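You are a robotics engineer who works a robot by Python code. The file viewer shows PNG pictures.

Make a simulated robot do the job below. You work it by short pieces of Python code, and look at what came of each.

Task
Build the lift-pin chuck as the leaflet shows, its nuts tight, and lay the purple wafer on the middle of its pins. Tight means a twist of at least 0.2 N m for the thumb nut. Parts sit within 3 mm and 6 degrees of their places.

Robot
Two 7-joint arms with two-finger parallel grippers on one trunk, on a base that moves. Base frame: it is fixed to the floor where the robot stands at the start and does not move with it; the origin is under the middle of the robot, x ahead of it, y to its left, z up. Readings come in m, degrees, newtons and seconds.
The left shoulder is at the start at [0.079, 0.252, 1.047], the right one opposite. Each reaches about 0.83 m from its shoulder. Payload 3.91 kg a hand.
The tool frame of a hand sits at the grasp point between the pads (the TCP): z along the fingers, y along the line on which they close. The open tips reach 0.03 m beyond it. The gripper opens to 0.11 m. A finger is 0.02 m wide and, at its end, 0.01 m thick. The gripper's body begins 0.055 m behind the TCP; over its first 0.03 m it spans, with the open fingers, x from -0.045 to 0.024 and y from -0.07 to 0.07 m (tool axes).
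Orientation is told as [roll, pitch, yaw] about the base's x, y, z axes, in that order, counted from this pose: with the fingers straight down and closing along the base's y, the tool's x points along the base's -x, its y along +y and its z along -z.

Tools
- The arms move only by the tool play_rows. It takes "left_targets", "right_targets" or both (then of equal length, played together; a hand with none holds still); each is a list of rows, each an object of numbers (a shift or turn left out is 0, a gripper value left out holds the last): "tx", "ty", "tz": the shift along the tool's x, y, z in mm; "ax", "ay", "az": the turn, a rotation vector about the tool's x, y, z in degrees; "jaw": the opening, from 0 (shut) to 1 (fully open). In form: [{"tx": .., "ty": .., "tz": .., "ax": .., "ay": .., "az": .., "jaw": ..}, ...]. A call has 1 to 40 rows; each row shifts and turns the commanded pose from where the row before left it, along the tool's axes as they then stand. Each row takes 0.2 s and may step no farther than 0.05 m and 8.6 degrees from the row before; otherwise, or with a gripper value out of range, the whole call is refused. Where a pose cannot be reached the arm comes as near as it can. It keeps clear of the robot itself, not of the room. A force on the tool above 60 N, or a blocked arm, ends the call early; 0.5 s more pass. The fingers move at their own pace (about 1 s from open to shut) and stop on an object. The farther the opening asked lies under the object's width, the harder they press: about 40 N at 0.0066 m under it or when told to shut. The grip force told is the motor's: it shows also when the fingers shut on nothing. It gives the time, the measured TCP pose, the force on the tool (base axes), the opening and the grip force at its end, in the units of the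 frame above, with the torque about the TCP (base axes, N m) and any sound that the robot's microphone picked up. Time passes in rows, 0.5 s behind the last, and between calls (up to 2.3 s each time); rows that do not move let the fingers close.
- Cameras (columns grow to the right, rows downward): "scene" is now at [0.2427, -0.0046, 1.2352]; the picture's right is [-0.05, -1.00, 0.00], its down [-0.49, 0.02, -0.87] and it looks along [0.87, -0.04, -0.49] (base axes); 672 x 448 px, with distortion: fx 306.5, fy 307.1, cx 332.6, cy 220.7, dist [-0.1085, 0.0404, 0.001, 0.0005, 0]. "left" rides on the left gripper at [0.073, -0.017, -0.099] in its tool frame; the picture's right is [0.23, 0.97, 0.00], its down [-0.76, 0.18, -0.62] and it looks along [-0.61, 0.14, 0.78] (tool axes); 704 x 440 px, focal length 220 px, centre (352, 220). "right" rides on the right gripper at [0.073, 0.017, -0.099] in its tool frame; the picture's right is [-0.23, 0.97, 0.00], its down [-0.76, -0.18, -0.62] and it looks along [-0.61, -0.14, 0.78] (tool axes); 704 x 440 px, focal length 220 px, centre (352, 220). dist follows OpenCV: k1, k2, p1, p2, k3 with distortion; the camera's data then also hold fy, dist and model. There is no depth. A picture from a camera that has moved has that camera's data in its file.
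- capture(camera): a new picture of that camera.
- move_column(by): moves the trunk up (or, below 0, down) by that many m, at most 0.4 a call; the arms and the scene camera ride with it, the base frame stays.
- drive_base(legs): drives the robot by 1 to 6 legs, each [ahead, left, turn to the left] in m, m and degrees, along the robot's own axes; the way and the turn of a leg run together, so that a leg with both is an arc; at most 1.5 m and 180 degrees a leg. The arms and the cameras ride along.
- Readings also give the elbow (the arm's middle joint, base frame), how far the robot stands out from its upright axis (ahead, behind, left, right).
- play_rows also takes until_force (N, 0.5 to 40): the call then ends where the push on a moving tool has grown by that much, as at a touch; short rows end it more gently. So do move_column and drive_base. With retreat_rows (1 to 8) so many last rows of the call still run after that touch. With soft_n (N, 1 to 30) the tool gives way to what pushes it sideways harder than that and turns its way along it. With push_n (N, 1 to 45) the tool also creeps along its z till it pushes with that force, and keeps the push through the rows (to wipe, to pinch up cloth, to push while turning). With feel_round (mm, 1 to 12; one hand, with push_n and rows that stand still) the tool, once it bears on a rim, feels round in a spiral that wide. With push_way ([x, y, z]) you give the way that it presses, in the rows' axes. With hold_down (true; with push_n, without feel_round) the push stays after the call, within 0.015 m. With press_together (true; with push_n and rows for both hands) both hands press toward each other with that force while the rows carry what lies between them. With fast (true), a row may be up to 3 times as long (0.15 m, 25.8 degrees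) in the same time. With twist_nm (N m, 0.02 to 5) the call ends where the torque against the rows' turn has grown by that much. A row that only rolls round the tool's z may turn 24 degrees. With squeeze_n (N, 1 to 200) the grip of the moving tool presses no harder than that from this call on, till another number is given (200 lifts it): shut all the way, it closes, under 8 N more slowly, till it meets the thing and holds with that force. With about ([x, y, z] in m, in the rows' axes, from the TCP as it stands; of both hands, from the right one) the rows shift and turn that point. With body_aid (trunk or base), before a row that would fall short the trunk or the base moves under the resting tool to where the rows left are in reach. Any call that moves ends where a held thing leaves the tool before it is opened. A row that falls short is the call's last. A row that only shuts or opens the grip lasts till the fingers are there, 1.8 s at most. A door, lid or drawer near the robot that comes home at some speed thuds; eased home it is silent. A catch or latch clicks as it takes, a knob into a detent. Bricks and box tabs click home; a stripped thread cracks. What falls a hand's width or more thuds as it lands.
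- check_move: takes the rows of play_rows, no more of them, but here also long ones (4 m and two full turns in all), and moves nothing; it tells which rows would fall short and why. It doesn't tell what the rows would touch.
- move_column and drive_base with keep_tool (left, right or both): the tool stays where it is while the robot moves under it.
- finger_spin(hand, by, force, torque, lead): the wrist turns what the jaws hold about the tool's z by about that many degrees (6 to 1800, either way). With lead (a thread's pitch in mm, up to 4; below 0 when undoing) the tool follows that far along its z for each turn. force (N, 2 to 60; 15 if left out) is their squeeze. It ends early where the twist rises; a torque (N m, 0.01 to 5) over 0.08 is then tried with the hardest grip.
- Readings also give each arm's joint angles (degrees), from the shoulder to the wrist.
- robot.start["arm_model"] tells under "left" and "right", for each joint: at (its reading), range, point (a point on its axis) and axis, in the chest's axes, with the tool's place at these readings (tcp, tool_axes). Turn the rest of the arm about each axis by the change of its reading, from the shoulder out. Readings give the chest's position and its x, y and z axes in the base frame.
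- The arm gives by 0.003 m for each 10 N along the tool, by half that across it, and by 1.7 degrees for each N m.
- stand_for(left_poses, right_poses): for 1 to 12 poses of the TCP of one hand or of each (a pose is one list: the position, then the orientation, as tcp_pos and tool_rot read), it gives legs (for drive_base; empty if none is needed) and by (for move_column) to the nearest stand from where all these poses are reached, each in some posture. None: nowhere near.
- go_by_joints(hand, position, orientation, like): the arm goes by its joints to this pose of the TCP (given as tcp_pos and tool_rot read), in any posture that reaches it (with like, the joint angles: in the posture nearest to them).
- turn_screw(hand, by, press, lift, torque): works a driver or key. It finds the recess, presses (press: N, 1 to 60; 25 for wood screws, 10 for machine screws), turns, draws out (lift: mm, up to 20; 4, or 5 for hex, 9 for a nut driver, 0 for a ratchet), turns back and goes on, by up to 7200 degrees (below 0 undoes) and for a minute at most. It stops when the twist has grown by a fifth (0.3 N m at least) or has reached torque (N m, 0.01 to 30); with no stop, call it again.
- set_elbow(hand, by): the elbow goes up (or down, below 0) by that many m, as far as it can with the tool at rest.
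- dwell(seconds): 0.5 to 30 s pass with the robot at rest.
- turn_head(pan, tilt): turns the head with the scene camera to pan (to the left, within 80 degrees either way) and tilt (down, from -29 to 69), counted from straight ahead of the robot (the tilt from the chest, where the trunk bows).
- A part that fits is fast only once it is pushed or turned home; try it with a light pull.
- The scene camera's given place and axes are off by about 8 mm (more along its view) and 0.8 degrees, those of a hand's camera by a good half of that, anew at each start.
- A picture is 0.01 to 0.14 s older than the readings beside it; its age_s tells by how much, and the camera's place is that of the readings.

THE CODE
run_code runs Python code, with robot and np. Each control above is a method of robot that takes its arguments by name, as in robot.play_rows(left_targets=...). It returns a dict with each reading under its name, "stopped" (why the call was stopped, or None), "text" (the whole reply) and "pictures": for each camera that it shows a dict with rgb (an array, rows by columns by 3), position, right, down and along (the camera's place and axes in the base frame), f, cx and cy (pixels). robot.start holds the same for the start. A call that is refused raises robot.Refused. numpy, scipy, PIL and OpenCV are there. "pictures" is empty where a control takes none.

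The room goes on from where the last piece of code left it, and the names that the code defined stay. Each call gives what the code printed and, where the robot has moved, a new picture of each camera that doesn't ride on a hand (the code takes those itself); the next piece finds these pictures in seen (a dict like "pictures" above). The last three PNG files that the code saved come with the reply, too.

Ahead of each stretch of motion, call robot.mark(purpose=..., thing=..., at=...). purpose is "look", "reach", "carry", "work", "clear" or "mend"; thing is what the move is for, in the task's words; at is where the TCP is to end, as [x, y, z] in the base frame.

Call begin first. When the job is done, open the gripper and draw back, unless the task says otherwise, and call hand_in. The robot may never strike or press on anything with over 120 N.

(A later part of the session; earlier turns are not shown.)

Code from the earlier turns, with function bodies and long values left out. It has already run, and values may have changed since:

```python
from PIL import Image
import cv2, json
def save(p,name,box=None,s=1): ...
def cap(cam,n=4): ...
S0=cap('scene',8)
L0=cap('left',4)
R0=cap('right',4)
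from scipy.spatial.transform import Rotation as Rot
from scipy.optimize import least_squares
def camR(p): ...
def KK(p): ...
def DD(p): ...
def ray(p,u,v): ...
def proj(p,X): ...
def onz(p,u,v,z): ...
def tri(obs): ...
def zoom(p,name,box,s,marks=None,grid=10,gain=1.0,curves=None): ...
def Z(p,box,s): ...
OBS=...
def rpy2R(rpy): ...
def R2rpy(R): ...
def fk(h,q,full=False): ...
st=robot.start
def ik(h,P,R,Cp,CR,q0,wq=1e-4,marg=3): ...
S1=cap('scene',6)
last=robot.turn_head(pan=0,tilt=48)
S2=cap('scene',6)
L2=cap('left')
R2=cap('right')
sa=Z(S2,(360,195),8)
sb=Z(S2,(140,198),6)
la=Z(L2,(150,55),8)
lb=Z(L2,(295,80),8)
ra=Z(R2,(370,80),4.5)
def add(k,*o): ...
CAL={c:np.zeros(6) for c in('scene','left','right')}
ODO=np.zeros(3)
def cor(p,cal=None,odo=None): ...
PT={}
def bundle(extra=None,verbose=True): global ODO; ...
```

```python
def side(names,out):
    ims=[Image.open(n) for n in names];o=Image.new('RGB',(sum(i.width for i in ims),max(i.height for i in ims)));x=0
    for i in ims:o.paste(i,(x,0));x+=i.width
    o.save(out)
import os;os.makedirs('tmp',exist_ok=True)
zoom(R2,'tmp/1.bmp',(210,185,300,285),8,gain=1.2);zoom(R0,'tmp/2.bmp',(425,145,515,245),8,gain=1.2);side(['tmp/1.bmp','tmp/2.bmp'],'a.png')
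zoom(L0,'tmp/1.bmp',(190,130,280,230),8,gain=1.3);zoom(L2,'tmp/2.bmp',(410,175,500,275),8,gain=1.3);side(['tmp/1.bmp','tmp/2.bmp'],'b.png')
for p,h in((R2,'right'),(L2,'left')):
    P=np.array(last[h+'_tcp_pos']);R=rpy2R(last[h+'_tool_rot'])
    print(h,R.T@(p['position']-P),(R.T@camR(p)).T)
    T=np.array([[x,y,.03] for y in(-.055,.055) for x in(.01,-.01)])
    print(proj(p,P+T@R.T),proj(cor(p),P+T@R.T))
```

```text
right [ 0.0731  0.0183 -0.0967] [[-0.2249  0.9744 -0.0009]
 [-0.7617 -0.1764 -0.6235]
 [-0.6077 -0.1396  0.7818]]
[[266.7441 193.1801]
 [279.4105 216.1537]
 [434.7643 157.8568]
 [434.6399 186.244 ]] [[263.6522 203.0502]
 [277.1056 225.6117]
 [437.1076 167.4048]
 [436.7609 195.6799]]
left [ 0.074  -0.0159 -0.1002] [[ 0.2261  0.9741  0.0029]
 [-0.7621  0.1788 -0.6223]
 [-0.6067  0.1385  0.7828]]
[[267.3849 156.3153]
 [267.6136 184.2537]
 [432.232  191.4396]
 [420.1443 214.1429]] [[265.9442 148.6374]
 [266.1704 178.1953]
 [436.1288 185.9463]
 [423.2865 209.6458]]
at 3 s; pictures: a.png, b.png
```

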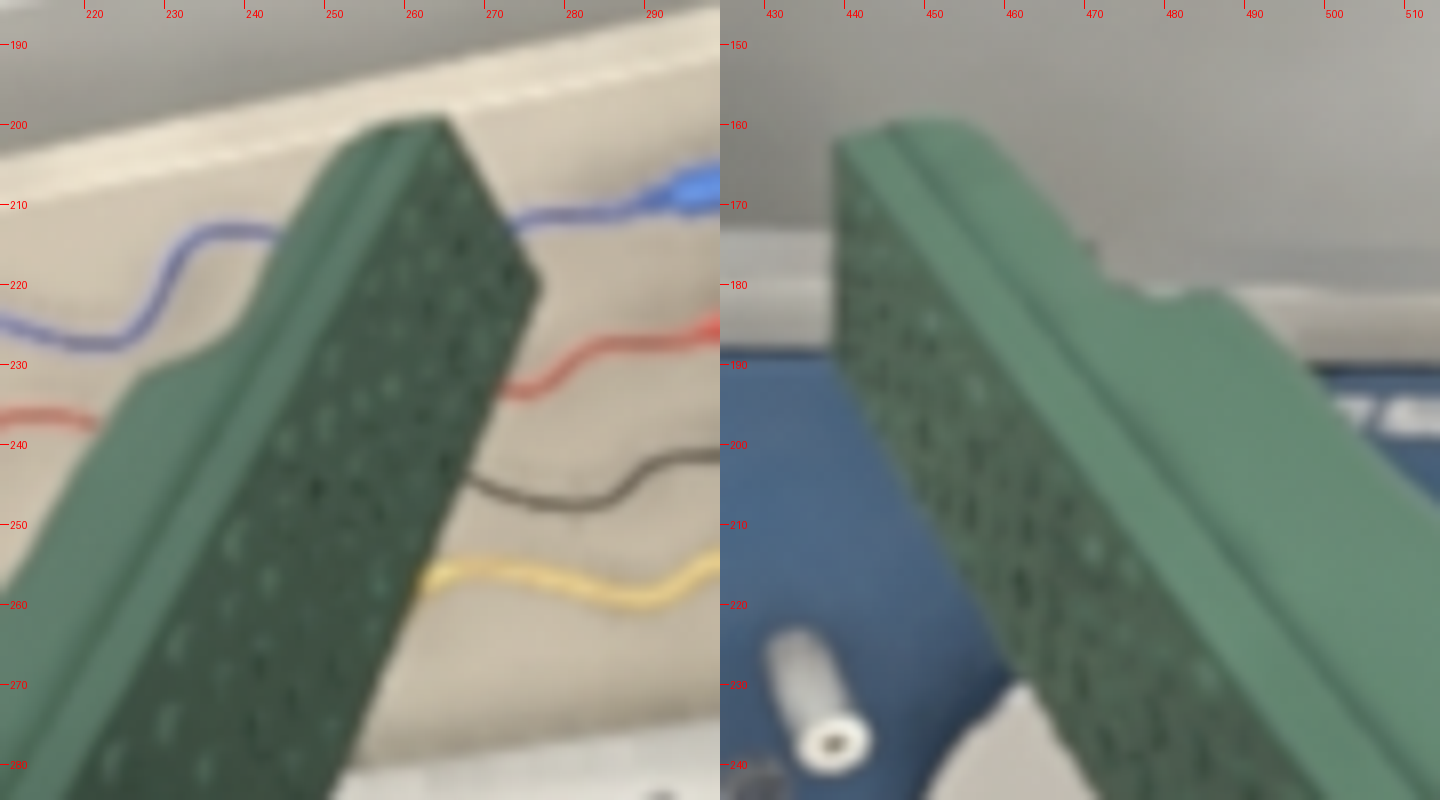

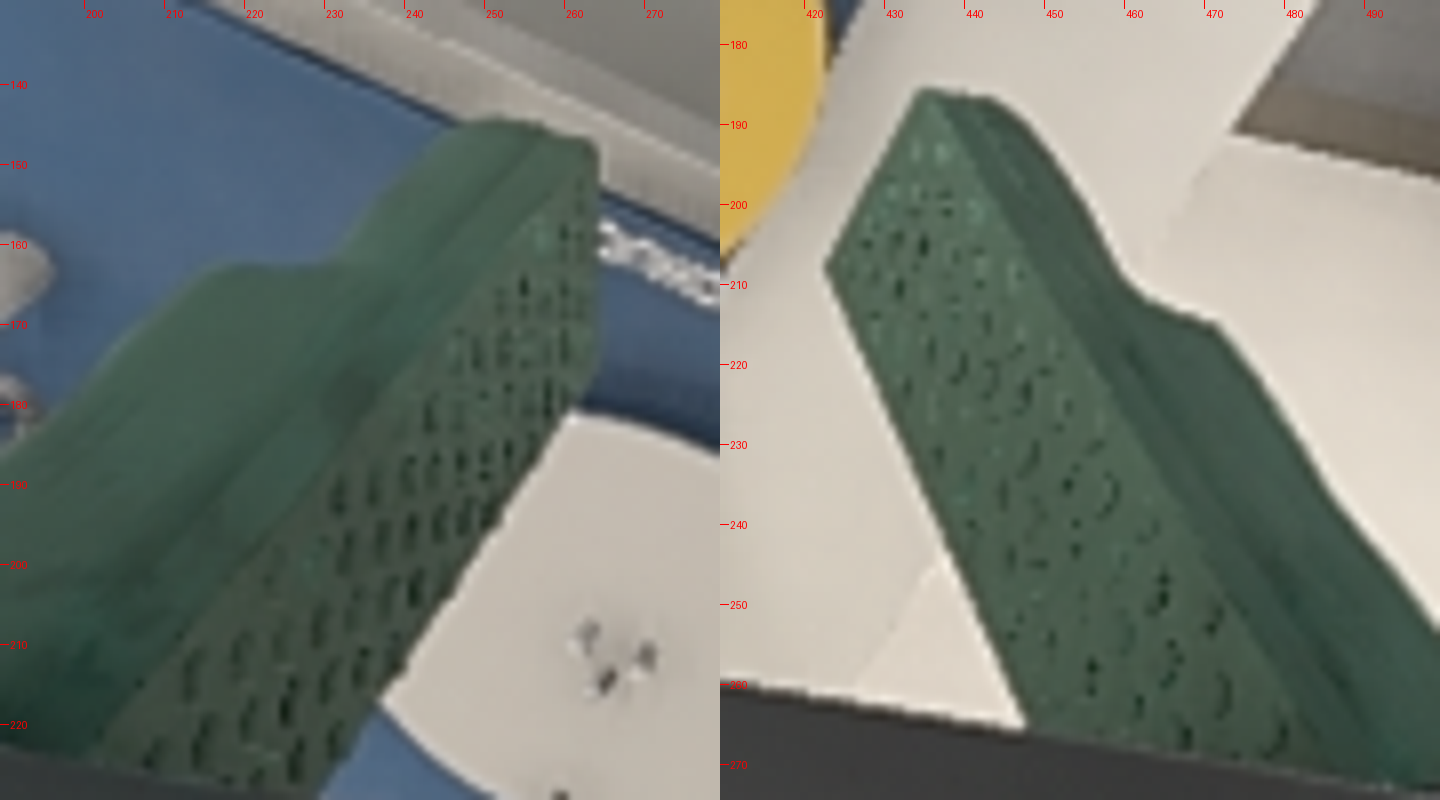

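```python
MOUNT={}
for p,h in((R2,'right'),(L2,'left')):
    P=np.array(last[h+'_tcp_pos']);R=rpy2R(last[h+'_tool_rot']);M=R.T@camR(p)
    MOUNT[h]=dict(position=R.T@(p['position']-P),right=M[:,0],down=M[:,1],along=M[:,2],f=p['f'],cx=p['cx'],cy=p['cy'],cam=h)
for p,h in((R0,'right'),(L0,'left')):
    P=np.array(st[h+'_tcp_pos']);R=rpy2R(st[h+'_tool_rot']);print(R.T@(p['position']-P),MOUNT[h]['position'])
TIP={'right':np.array([[265.2,198.7],[277.4,220.3],[438.5,161.7],[438.5,190.3]]),'left':np.array([[264.3,147.4],[264.2,176.8],[434.6,185.0],[422.5,207.8]])}
SCR={'left':np.array([[370,496],[551,523],[917,577],[1044,596]])/2-.5,'right':np.array([[349,667],[480,650],[861,604],[1049,581]])/2-.5}
GP=np.array([.01,.03,.025,-.065,.0335,.02])
GROUPS=[['matFR','matFL','matBR','matBL'],['nutA','nutB','nutC'],['sp1','sp2','sp3'],['pin1','pin2','pin3'],['plF','plL','plR','piN','piL','piR'],['studLb','studRb','studFb'],['studLt','studRt','studFt'],['dowF','dowL','dowR'],['cH1','ch1','ch2']]
OBS['studRt']=OBS['studRt'][:2]
def bundle(verbose=True,show=None):
    global ODO,GP
    ks=[k for k in OBS if len(OBS[k])>1];cams=['scene','left','right']
    x0=np.r_[np.concatenate([CAL[c] for c in cams]),ODO,GP,np.concatenate([PT[k] if k in PT else tri([(cor(p),u,v) for p,u,v in OBS[k]])[0] for k in ks])]
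    pics={}
    for i,k in enumerate(ks):
        for p,u,v in OBS[k]: pics.setdefault(id(p),(p,[],[]));pics[id(p)][1].append(i);pics[id(p)][2].append((u,v))
    def f(x,pr=False):
        cal={c:x[6*i:6*i+6] for i,c in enumerate(cams)};odo=x[18:21];g=x[21:27];X=x[27:].reshape(-1,3);r=[]
        for p,ii,uv in pics.values(): r.append(((proj(cor(p,cal,odo),X[ii])-uv)/0.4).ravel())
        for c,s in zip(cams,(1,.6,.6)): r.append(cal[c]/(s*np.array([.005,.005,.008,.009,.009,.009])))
        r.append(odo/[.001,.001,.002]);r.append((g[:2]-[.01,.03])/.0007)
        for h in('left','right'):
            m=cor(MOUNT[h],cal,odo)
            e1=proj(m,[[xx,y,g[1]] for y in(-.055,.055) for xx in(g[0],-g[0])])-TIP[h]
            e2=proj(m,[[g[2],y,g[3]] for y in(-g[4],-g[5],g[5],g[4])])-SCR[h]
            r+=[e1.ravel()/.4,e2.ravel()/1.]
            if pr: print(h,np.round(e1.ravel(),1),np.round(e2.ravel(),1))
        D=dict(zip(ks,X))
        for gg in GROUPS:
            z=np.array([D[k][2] for k in gg]);r.append((z-z.mean())/.0003)
        return np.concatenate(r)
    s=least_squares(f,x0,loss='soft_l1',x_scale=.005);f(s.x,True)
    for i,c in enumerate(cams): CAL[c]=s.x[6*i:6*i+6]
    ODO=s.x[18:21];GP=s.x[21:27];PT.update(zip(ks,s.x[27:].reshape(-1,3)))
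    sd=np.sqrt(np.diag(np.linalg.inv(s.jac.T@s.jac)))
    for i,c in enumerate(cams): print(c,CAL[c][:3]*1e3,np.degrees(CAL[c][3:]),'sd',sd[6*i:6*i+3]*1e3)
    print('odo',ODO,'GP',GP,'cost',s.cost,len(s.fun))
    if verbose:
        for i,k in enumerate(ks):
            if show is None or any(k.startswith(a) for a in show): print(k,PT[k],'sd',np.round(sd[27+3*i:30+3*i]*1e3,1),'res',[round(float(np.linalg.norm(proj(cor(p),PT[k])[0]-[u,v])),1) for p,u,v in OBS[k]])
bundle()
```

```text
[ 0.0737  0.0181 -0.0971] [ 0.0731  0.0183 -0.0967]
[ 0.0719 -0.0168 -0.0991] [ 0.074  -0.0159 -0.1002]
left [ 0.1  0.1  0.6 -0.4  0.5  0.1  0.1  0.4] [-0.6  0.1 -0.5 -0.1 -0.5 -0.2 -1.  -0.4]
right [ 0.  -0.6  0.7  0.3  0.4  0.3 -0.1 -0.2] [-0.5 -0.3 -0.5  0.3 -0.5  0.2 -0.3  0.3]
scene [-4.5702  7.4115  1.3756] [-0.6957 -0.2032  0.7156] sd [0.9662 1.1944 0.796 ]
left [-1.7001  3.2396  5.031 ] [-0.2709  0.5405 -0.0193] sd [0.3168 0.582  0.6418]
right [-0.4291 -4.2516  4.4786] [-0.3391 -0.0853  0.0738] sd [0.2544 0.5885 0.6324]
odo [-0.001   0.0004 -0.0002] GP [ 0.0097  0.0299  0.023  -0.0622  0.0456  0.0251] cost 76.8377385436944 320
matFR [ 0.518  -0.2917  0.883 ] sd [0.8 0.7 1.7] res [1.7, 1.6, 0.3, 0.2]
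matFL [0.6573 0.2273 0.8832] sd [1.2 1.4 1.7] res [0.3, 0.9, 0.4, 0.2]
sp3 [ 0.6167 -0.273   0.9205] sd [1.  0.6 1.4] res [0.8, 0.7, 0.2, 0.2, 0.1, 0.2]
sp2 [ 0.6298 -0.2248  0.9206] sd [1.  0.5 1.4] res [1.0, 0.4, 0.1, 0.0, 0.4, 0.2]
sp1 [ 0.6425 -0.1765  0.9206] sd [1.  0.5 1.4] res [0.3, 0.1, 0.2, 0.3, 0.2]
pin3 [ 0.6636 -0.2852  0.9453] sd [1.1 0.7 1.4] res [0.3, 0.7, 0.7, 0.9, 0.2, 0.6]
pin2 [ 0.6764 -0.2376  0.9455] sd [1.3 0.7 1.4] res [0.7, 0.2, 0.1, 0.6, 1.2]
pin1 [ 0.6896 -0.1895  0.9454] sd [1.3 0.7 1.4] res [0.4, 0.0, 0.6, 0.6]
nutA [0.6735 0.138  0.8999] sd [1.1 1.  1.7] res [0.6, 1.1, 0.3, 0.1, 0.2]
nutB [0.729  0.0541 0.9002] sd [1.3 0.8 1.6] res [0.4, 0.1, 0.3, 0.2, 1.3]
studLb [ 0.6938 -0.0013  0.9035] sd [1.2 0.7 1.5] res [0.3, 0.4, 0.5, 0.4, 0.2]
studLt [ 0.6942 -0.0019  0.9566] sd [1.  0.7 1.4] res [0.8, 1.0, 0.3, 0.3, 0.2]
studFb [ 0.7747 -0.0823  0.9035] sd [1.5 0.7 1.5] res [0.2, 0.3, 0.5, 0.3, 1.1]
nutC [ 0.8263 -0.1909  0.9   ] sd [1.8 1.  1.7] res [0.2, 0.2]
matBR [ 0.8057 -0.3697  0.8833] sd [1.9 1.4 1.7] res [0.7, 0.6, 0.5]
matBL [0.947  0.1504 0.8832] sd [3.  1.5 1.8] res [0.6, 0.5]
plF [0.8939 0.0991 0.9199] sd [2.  1.1 1.7] res [0.1, 0.5, 0.2]
plL [0.7863 0.1375 0.9198] sd [1.6 1.1 1.7] res [0.2, 0.3]
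plR [0.8066 0.0261 0.9197] sd [1.6 0.8 1.7] res [0.5, 0.0, 0.3]
piN [0.8089 0.0841 0.9199] sd [1.6 1.  1.7] res [0.0, 0.2, 0.1]
piL [0.8358 0.1064 0.9198] sd [1.7 1.1 1.7] res [0.1, 0.2, 0.1]
piR [0.8417 0.0724 0.9198] sd [1.8 1.  1.7] res [0.1, 0.0, 0.1]
studFt [ 0.7751 -0.0828  0.9568] sd [1.3 0.6 1.4] res [0.3, 0.5, 0.2]
studRb [ 0.6645 -0.1113  0.9035] sd [1.1 0.6 1.5] res [0.5, 0.2, 0.3]
studRt [ 0.6645 -0.1117  0.9566] sd [1.  0.8 1.4] res [0.4, 0.5]
dowF [ 0.7211 -0.0681  0.9135] sd [1.2 0.7 1.5] res [0.6, 0.2, 0.8]
dowL [ 0.7088 -0.056   0.9135] sd [1.2 0.7 1.5] res [0.5, 0.6, 0.3]
dowR [ 0.705  -0.0731  0.9136] sd [1.2 0.7 1.5] res [0.2, 0.2]
cH1 [ 0.7036 -0.297   0.8978] sd [1.4 0.8 1.6] res [0.1, 0.3, 0.6]
cH2 [ 0.7334 -0.3121  0.8991] sd [1.7 1.  2. ] res [0.7, 0.4, 0.4]
ch1 [ 0.7194 -0.3047  0.8978] sd [1.4 0.9 1.6] res [0.1, 0.2, 0.2]
ch2 [ 0.7177 -0.2874  0.8979] sd [1.4 0.8 1.6] res [0.2, 0.4, 0.3]
at 3 s; pictures: none, as the robot has not moved
```

```python
for h in('left','right'):
  for i in range(2):
    r=robot.capture(camera=h);p=r['pictures'][h]
    if i==0 and h=='left':print(r['text'],list(r.keys()))
    if h+'_tcp_pos' in r:
        P=np.array(r[h+'_tcp_pos']);R=rpy2R(r[h+'_tool_rot']);print(P,r[h+'_tool_rot'],R.T@(p['position']-P),(R.T@camR(p)).T.ravel())
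    else: print(p['position'])
print(L2['position'],R2['position'],S1['position'],S2['position'],seen['scene']['position'] if 'scene' in seen else None)
for p,h in((L0,'left'),(R0,'right')):
    R=rpy2R(st[h+'_tool_rot']);print((R.T@camR(p)).T.ravel(),camR(MOUNT[h]).T.ravel())
for r in(st,last):
  for h in('left','right'):
    P,RT=fk(h,r[h+'_joint angles']);C=np.array(r['chest axes']).T;print(h,np.array(r['chest position'])+C@P-r[h+'_tcp_pos'],R2rpy(C@RT),r[h+'_tool_rot'])
```

```text
taken ['stopped', 'text', 'taken', 'pictures']
[0.5817 0.0206 1.332 ]
[0.5817 0.0206 1.332 ]
[ 0.4434 -0.2929  1.2565]
[ 0.4434 -0.2929  1.2565]
[0.5817 0.0206 1.332 ] [ 0.4434 -0.2929  1.2565] [ 0.46   -0.0133  1.235 ] [ 0.4554 -0.0098  1.2208] [ 0.4554 -0.0098  1.2208]
[ 0.2279  0.9737  0.0002 -0.761   0.1783 -0.6238 -0.6075  0.142   0.7816] [ 0.2261  0.9741  0.0029 -0.7621  0.1788 -0.6223 -0.6067  0.1385  0.7828]
[-0.2281  0.9736 -0.0006 -0.7617 -0.1788 -0.6228 -0.6065 -0.1416  0.7824] [-0.2249  0.9744 -0.0009 -0.7617 -0.1764 -0.6235 -0.6077 -0.1396  0.7818]
left [ 0.      0.0006 -0.0002] [-0.072   0.0384  0.0144] [0.0, 0.0, 0.1]
right [-0.0001  0.0001  0.0004] [-0.0376 -0.1557  0.1391] [-0.1, -0.1, 0.1]
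left [-0.0008  0.0015  0.0016] [ -0.0717   0.0397 -14.8532] [0.0, 0.0, -14.8]
right [-0.0005  0.0009  0.0003] [ -0.0374  -0.1544 -14.7285] [0.0, -0.1, -14.9]
at 3 s; pictures: none, as the robot has not moved
```

```python
from scipy.ndimage import map_coordinates,gaussian_filter1d
def circ(c,r,ang=None,n=72):
    a=np.radians(np.linspace(0,360,n,endpoint=False) if ang is None else np.array(ang,float))
    return np.array(c)+r*np.stack([np.cos(a),np.sin(a),0*a],1)
def samp(p,uv):
    uv=np.array(uv);return np.stack([map_coordinates(p['rgb'][...,k].astype(float),[uv[...,1],uv[...,0]],order=1,mode='nearest') for k in range(3)],-1)
def edges(p,c,r,ang=None,w=3,thr=6,ok=None,n=72):
    uv=proj(p,circ(c,r,ang,n));a=np.linspace(0,360,n,endpoint=False) if ang is None else np.array(ang,float)
    t=proj(p,circ(c,r,a+1))-proj(p,circ(c,r,a-1));nn=np.stack([t[:,1],-t[:,0]],1);nn/=np.linalg.norm(nn,axis=1)[:,None]
    nn*=np.sign(np.sum(nn*(uv-proj(p,c)),1))[:,None]
    s=np.arange(-w-2,w+2.01,.1);G=samp(p,uv[:,None]+s[None,:,None]*nn[:,None]);out=[]
    g=np.linalg.norm(gaussian_filter1d(G,5,axis=1,order=1),axis=2)*10
    for i in range(len(uv)):
        j=20+np.argmax(g[i,20:-20])
        if g[i,j]<thr or j in(20,len(s)-21):continue
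        q=uv[i]+s[j]*nn[i]
        if not(1<q[0]<p['rgb'].shape[1]-2 and 1<q[1]<p['rgb'].shape[0]-2):continue
        if ok and not ok(G[i,j-18],G[i,j+18]):continue
        out.append(q)
    return np.array(out).reshape(-1,2)
def rays(p,uv):
    x=cv2.undistortPointsIter(np.array(uv,float).reshape(-1,1,2),KK(p),DD(p),None,None,(3,50,1e-9))[:,0]
    return np.c_[x,np.ones(len(x))]@camR(p).T
def fitcirc(ps,c,r,fixz=False,fixr=False,ws=(4,2,1.5),ang=None,**k):
    x=np.r_[c,r].astype(float);free=[0,1]+([] if fixz else[2])+([] if fixr else[3])
    for w in ws:
        E=[edges(p,x[:3],x[3],ang,w,**k) for p in ps];D=[(p,rays(p,e)) for p,e in zip(ps,E) if len(e)]
        def f(y):
            xx=x.copy();xx[free]=y
            return np.concatenate([np.linalg.norm((p['position']+d*((xx[2]-p['position'][2])/d[:,2])[:,None])[:,:2]-xx[:2],axis=1)-xx[3] for p,d in D])*1e3
        s=least_squares(f,x[free],loss='cauchy',f_scale=.3,x_scale=.001);x[free]=s.x
    fitcirc.E=E
    return x,[len(e) for e in E],round(float(np.median(np.abs(s.fun))),2)
green=lambda c:c[1]>c[0]*1.12 and c[1]>c[2]*1.04
purple=lambda a,b:a[2]>a[1]*1.3 and a[0]>a[1]*1.15 and not green(b)
gold=lambda a,b:a[0]>a[2]*1.7 and a[0]>120 and not green(b)
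V=[cor(p) for p in(S0,S1,S2,L2,R2)]
wf=fitcirc(V,[.757,-.268,.92],.045,ws=(8,5,3,2),ok=purple);print('wafer',wf)
pl=fitcirc(V,np.mean([PT[k] for k in('plF','plL','plR')],0),.075,ws=(2,1.5),ok=gold);print('plate',pl)
bs=fitcirc(V,np.mean([PT[k] for k in('studFb','studLb','studRb')],0),.075,ws=(3,1.5));print('base',bs)
ca=fitcirc(V[1:],[.7265,-.293,.8978],.03,fixz=True,ws=(3,2,1.5),ok=lambda a,b:max(a)<80 and b[0]<b[1]);print('carrier',ca)
for p,n,b,s in((V[2],'a.png',(360,195,530,325),7),(V[3],'b.png',(150,55,330,190),7)):
    zoom(p,n,b,s,gain=1.4,curves=[proj(p,circ(x[0][:3],x[0][3])) for x in(wf,ca,bs)])
def pol(k,c): d=PT[k]-c[:3];return k,round(np.hypot(*d[:2])*1e3,1),round(np.degrees(np.arctan2(d[1],d[0])),1)
print([pol(k,bs[0]) for k in PT if k[:3] in('stu','dow')]);print([pol(k,pl[0]) for k in GROUPS[4]]);print([pol(k,ca[0]) for k in('cH1','cH2','ch1','ch2')])
```

```text
wafer (array([ 0.7674, -0.2661,  0.91  ,  0.0503]), [70, 71, 71, 41, 48], 0.36)
plate (array([0.8305, 0.088 , 0.9177, 0.0779]), [63, 68, 70, 71, 48], 0.44)
base (array([ 0.7118, -0.0657,  0.9019,  0.0797]), [65, 72, 69, 72, 68], 0.43)
carrier (array([ 0.7242, -0.2949,  0.8978,  0.0301]), [38, 37, 36, 30], 0.4)
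[('studLb', np.float64(66.8), np.float64(105.6)), ('studLt', np.float64(66.2), np.float64(105.4)), ('studFb', np.float64(65.1), np.float64(-14.8)), ('studFt', np.float64(65.6), np.float64(-15.1)), ('studRb', np.float64(65.7), np.float64(-136.0)), ('studRt', np.float64(66.0), np.float64(-135.8)), ('dowF', np.float64(9.7), np.float64(-14.2)), ('dowL', np.float64(10.1), np.float64(106.9)), ('dowR', np.float64(10.0), np.float64(-132.4))]
[('plF', np.float64(64.3), np.float64(9.9)), ('plL', np.float64(66.4), np.float64(131.8)), ('plR', np.float64(66.4), np.float64(-111.2)), ('piN', np.float64(22.0), np.float64(-169.8)), ('piL', np.float64(19.1), np.float64(74.0)), ('piR', np.float64(19.2), np.float64(-54.3))]
[('cH1', np.float64(20.7), np.float64(-174.1)), ('cH2', np.float64(19.5), np.float64(-61.9)), ('ch1', np.float64(10.9), np.float64(-116.0)), ('ch2', np.float64(10.0), np.float64(130.9))]
at 3 s; pictures: a.png, b.png
```

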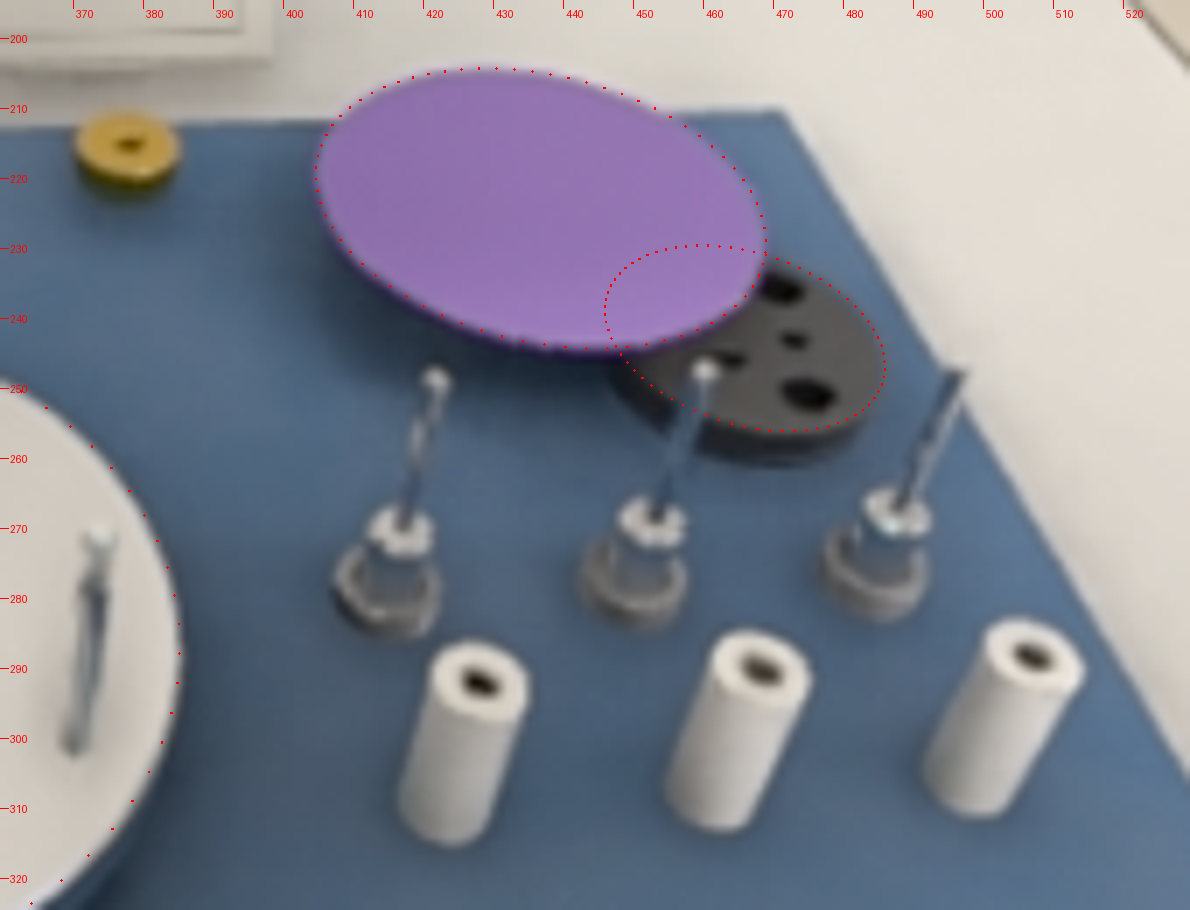

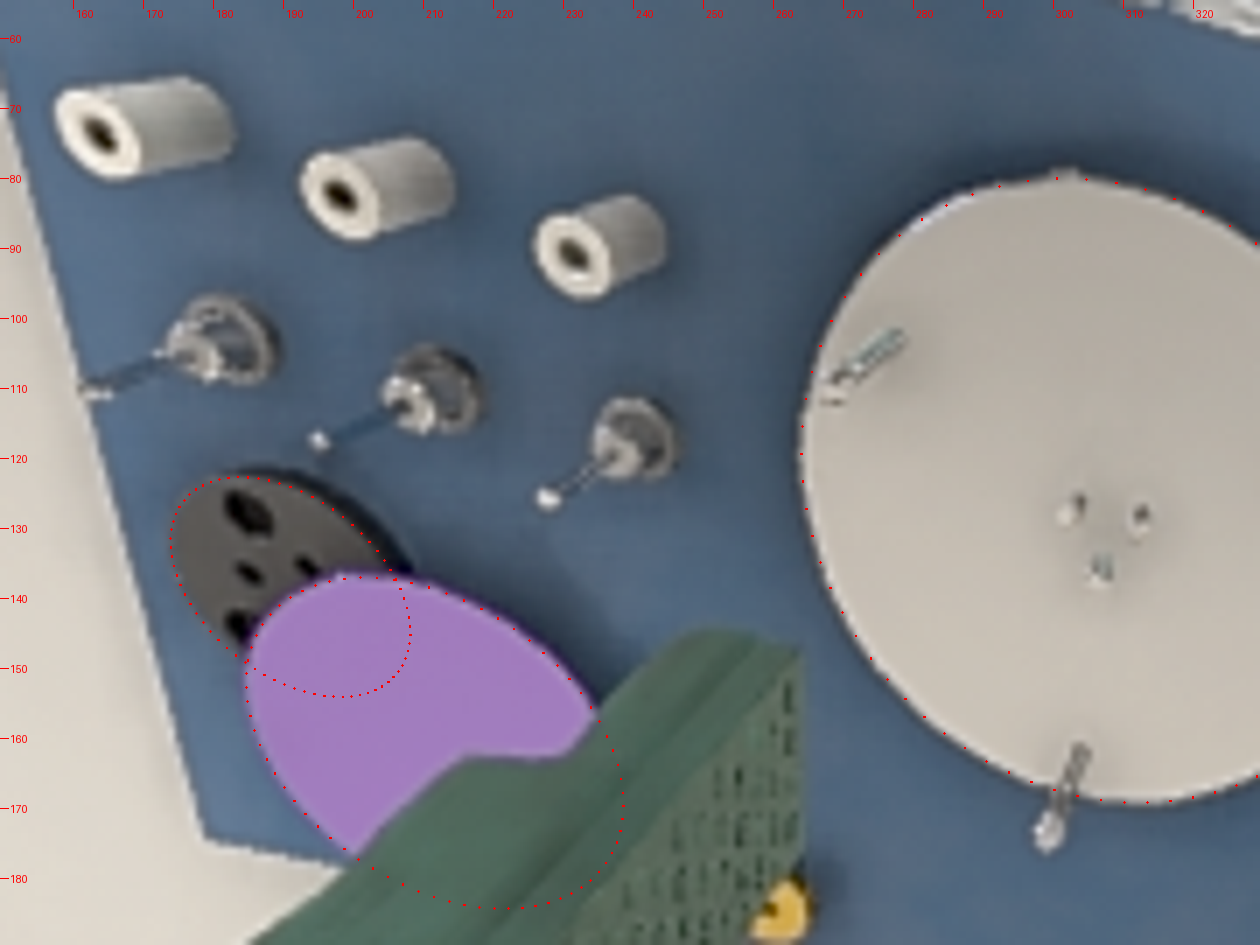

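```python
def Ry(yaw,tilt=0):
    # tilt>0: fingers point away from the camera side
    return rpy2R([0,-tilt,yaw])
def dirv(a): return np.array([np.cos(np.radians(a)),np.sin(np.radians(a)),0])
CMD={'left':[np.array([0.657,0.0178,1.2327]),Ry(-14.85)],'right':[np.array([0.5095,-0.329,1.1598]),Ry(-14.85)]}
JAW={'left':.11,'right':.11};LOG=[]
def ss(x): x=np.clip(x,0,1);return x*x*(3-2*x)
def plan(h,wps,v=.13,w=26,blend=.35):
    # wps: dicts P,R,jaw,v,T,blend
    P,R=CMD[h];j=JAW[h];segs=[];t=0;Tp=0
    for k in wps:
        P2=np.array(k.get('P',P),float);R2=k.get('R',R);j2=k.get('jaw',j)
        rv=Rot.from_matrix(R2@R.T).as_rotvec()
        T=k.get('T') or max(np.linalg.norm(P2-P)/k.get('v',v),np.degrees(np.linalg.norm(rv))/w,.6)
        t0=t-k.get('blend',blend)*min(T,Tp);segs.append((t0,T,P2-P,rv,j2-j));t=t0+T;Tp=T;P,R,j=P2,R2,j2
    n=int(np.ceil(t/.2-1e-6));out=[]
    for tt in np.linspace(0,t,n+1)[1:]:
        P,R=CMD[h];j=JAW[h]
        for t0,T,dp,rv,dj in segs:
            s=ss((tt-t0)/T);P=P+dp*s;R=Rot.from_rotvec(rv*s).as_matrix()@R;j+=dj*s
        out.append((P,R,j))
    return out
def torows(h,poses):
    P,R=CMD[h];j=JAW[h];rows=[]
    for P2,R2,j2 in poses:
        t=R.T@(P2-P)*1e3;a=np.degrees(Rot.from_matrix(R.T@R2).as_rotvec())
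        r=dict(zip(('tx','ty','tz','ax','ay','az'),[round(float(x),4) for x in(*t,*a)]))
        if abs(j2-j)>1e-7:r['jaw']=float(np.clip(j2/.11,0,1))
        rows.append(r);P,R,j=P2,R2,j2
    return rows
def pad(pl):
    n=max(len(p) for p in pl.values());return {h:p+[p[-1]]*(n-len(p)) for h,p in pl.items()}
def check(**pl):
    pl=pad(pl);r=robot.check_move(**{h+'_targets':torows(h,p) for h,p in pl.items()});print(len(list(pl.values())[0]),'rows:',r['text']);return r
def rep(r,hs=('left','right')):
    for h in hs:
        print(h,'pos',r[h+'_tcp_pos'],'rot',r[h+'_tool_rot'],'d',np.round((r[h+'_tcp_pos']-CMD[h][0])*1e3,1),'F',r[h+'_wrist_force'],'M',r[h+'_moment'],'w',r[h+'_gripper_width'],'g',r[h+'_grip_force'],'q',r[h+'_joint angles'],'el',r[h+'_elbow'])
    ex=[l for l in r['text'].split('\n') if not l.startswith(('t:','left_tcp','left_tool','left_wrist','left_mom','left_grip','left_joint','left_elb','right_tcp','right_tool','right_wrist','right_mom','right_grip','right_joint','right_elb','trunk travel','robot x','stands out','chest','head pan'))]
    print('  t',r['t'],'stopped',r['stopped'],'chest',r['chest position'],ex)
def run(pl,**kw):
    global last
    pl=pad(pl);last=robot.play_rows(**{h+'_targets':torows(h,p) for h,p in pl.items()},**kw)
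    for h,p in pl.items(): CMD[h]=[p[-1][0].copy(),p[-1][1].copy()];JAW[h]=p[-1][2]
    LOG.append(({k:v for k,v in last.items() if k!='pictures'},{h:[c[0].copy(),c[1].copy()] for h,c in CMD.items()}))
    rep(last,pl.keys());return last
def mk(purpose,thing,at): robot.mark(purpose=purpose,thing=thing,at=[round(float(a),4) for a in at])
MOUNT['left']['position']=np.array([.073,-.0165,-.0995]);MOUNT['right']['position']=np.array([.0734,.0182,-.0969])
def camat(h,P,R,rgb=None):
    m=cor(MOUNT[h]);M=R@camR(m);q=dict(m);q.update(position=P+R@m['position'],right=M[:,0],down=M[:,1],along=M[:,2],rgb=rgb);return q
bundle(False)
m=cor(MOUNT['left']);m['rgb']=L2['rgb']
zoom(m,'a.png',(100,120,600,320),3,grid=20,gain=1.3,curves=[proj(m,[[x,y,z] for z in np.arange(.03,-.056,-.005)]) for x in(-.0097,.0097) for y in(-.055,.055)]+[proj(m,[[.0097,y,z] for z in np.arange(.03,-.056,-.005)]) for y in(-.07,.07)])
CAR=ca[0][:3].copy();WAF=wf[0][:3].copy();BASE=bs[0][:3].copy();PLT=pl[0][:3].copy()
Lp=np.array([.80,.12,1.01]);LR=Ry(-115,25)
print(LR[:,2],proj(camat('left',Lp,LR),[BASE,PT['studLt'],PT['studRt'],PT['studFt'],PLT]),camat('left',Lp,LR)['position'])
pre=np.r_[(CAR-dirv(33.7)*.004)[:2],.965]
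pR=plan('right',[dict(P=pre+[0,0,.04],R=Ry(33.7),jaw=.074),dict(P=pre)])
pL=plan('left',[dict(P=Lp,R=LR)],w=28)
check(left=pL,right=pR)
```

```text
left [ 0.1 -0.   0.5 -0.6  0.4  0.1  0.1  0.3] [-0.5  0.1 -0.2 -0.1 -0.2 -0.1 -0.8 -0.3]
right [ 0.  -0.6  0.6  0.3  0.3  0.5 -0.2 -0.1] [-0.6 -0.3 -0.3  0.2 -0.3  0.1 -0.2  0.2]
scene [-4.7405  7.6225  0.5077] [-0.6742 -0.2757  0.6793] sd [0.9683 1.2117 0.7975]
left [-0.9737  2.9199  4.0184] [-0.3247  0.5803 -0.0622] sd [0.3183 0.5829 0.6332]
right [-0.5354 -4.1127  4.7427] [-0.3149  0.0186  0.0327] sd [0.2523 0.5923 0.6271]
odo [-0.0011  0.0002 -0.0001] GP [ 0.0097  0.0299  0.0232 -0.0623  0.0455  0.025 ] cost 76.75429885466043 320
[-0.1786 -0.383  -0.9063] [[329.7735 209.6806]
 [294.3303 222.3385]
 [307.1175 251.4608]
 [368.6293 246.2843]
 [406.2163 129.8252]] [0.8288 0.2205 1.0702]
19 rows: every row is in reach
at 3 s; pictures: scene, a.png
```

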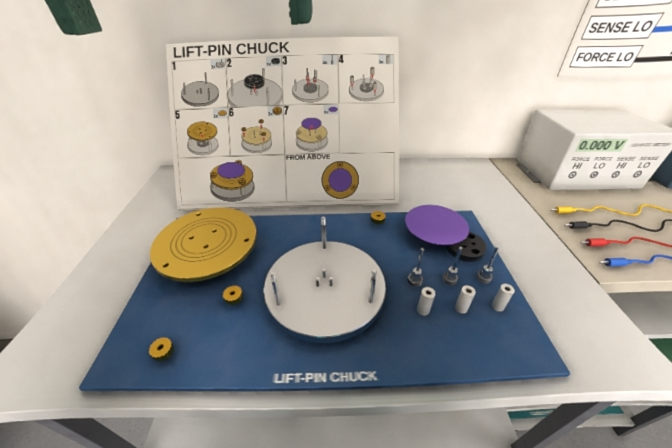

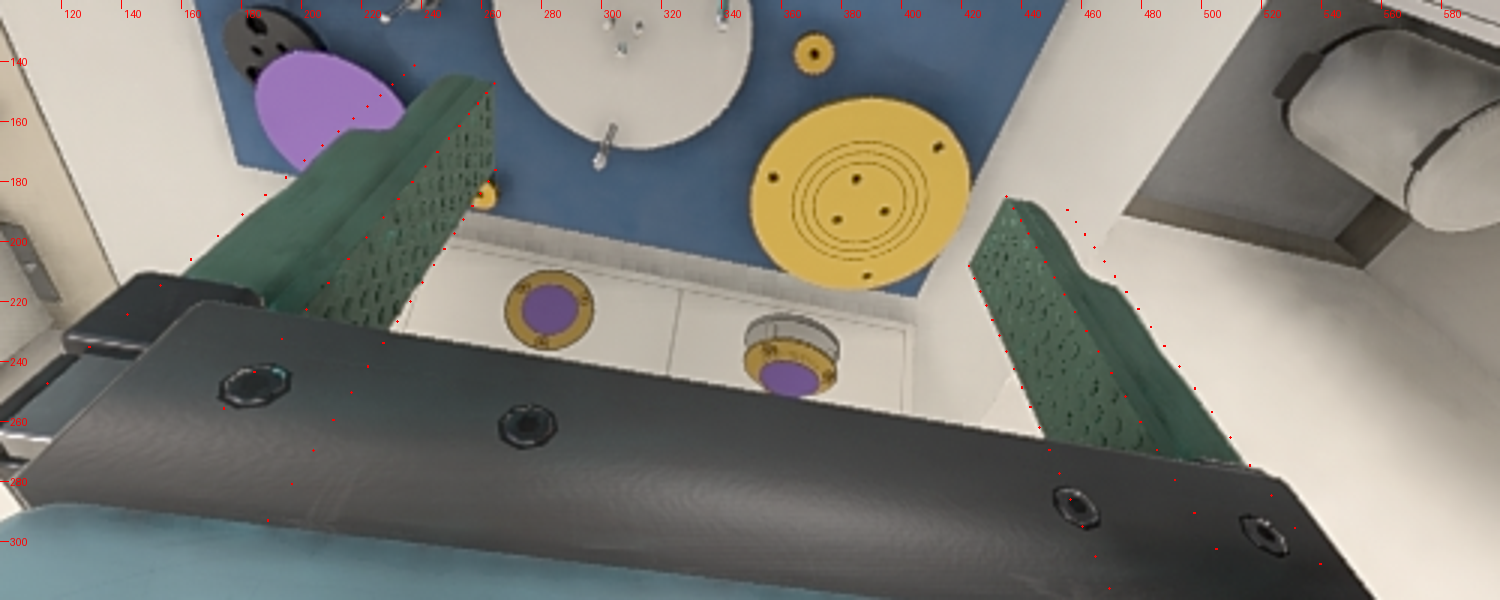

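```python
mk('reach','black pin carrier',pre)
run(dict(left=pL,right=pR))
def hcap(h,n=4):
    p=cap(h,n);p['cmd']=[c.copy() for c in CMD[h]];p['meas']=[np.array(last[h+'_tcp_pos']),rpy2R(last[h+'_tool_rot'])]
    m=MOUNT[h];R=camR(p)@camR(m).T;P=p['position']-R@m['position'];p['bycam']=[P,R]
    print(h,'cam-cmd',np.round((P-CMD[h][0])*1e3,1),np.round(np.degrees(Rot.from_matrix(R@CMD[h][1].T).as_rotvec()),2),'meas-cmd',np.round((p['meas'][0]-CMD[h][0])*1e3,1),np.round(np.degrees(Rot.from_matrix(p['meas'][1]@CMD[h][1].T).as_rotvec()),2))
    return p
R3=hcap('right');L3=hcap('left')
p=cor(R3);zoom(p,'a.png',(200,40,520,280),4.5,gain=1.3,marks=proj(p,[PT[k] for k in('pin1','pin2','pin3','cH1','cH2','ch1','ch2','sp3')]),curves=[proj(p,circ(CAR,.03)),proj(p,circ(WAF,.05))])
p=cor(L3);zoom(p,'b.png',(200,40,520,280),4.5,marks=proj(p,[PT[k] for k in PT]))
```

```text
left pos [0.7996, 0.121, 1.0089] rot [0.1, -25.1, -115.1] d [-0.4  1.  -1.1] F [0.2, 0.6, 0.2] M [-0.01, 0.02, 0.03] w 0.11 g 0.1 q [126.5, 46.4, -71.3, 91.0, 113.0, -95.6, -50.0] el [0.666, 0.4284, 1.0727]
right pos [0.7205, -0.2973, 0.9653] rot [-0.1, -0.1, 33.7] d [-0.4 -0.2  0.3] F [0.7, 0.5, -0.3] M [0.0, 0.01, 0.02] w 0.074 g 0.1 q [-27.9, 145.4, 65.3, 88.1, 113.6, -84.0, -1.6] el [0.4455, -0.4365, 1.1757]
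  t 7.4 stopped None chest [0.2868, 0.0363, 1.0575] ["left joints allow a turn about the tool's z of: [120.0, -230.0]", "right joints allow a turn about the tool's z of: [170.0, -170.0]"]
right cam-cmd [ 1.  -2.6  0.7] [-0.21 -0.25 -0.  ] meas-cmd [-0.4 -0.2  0.3] [-0.03 -0.14 -0.  ]
left cam-cmd [-1.7 -0.1 -0.2] [-0.17 -0.24  0.07] meas-cmd [-0.4  1.  -1.1] [-0.13 -0.04 -0.06]
at 7 s; pictures: scene, a.png, b.png
```

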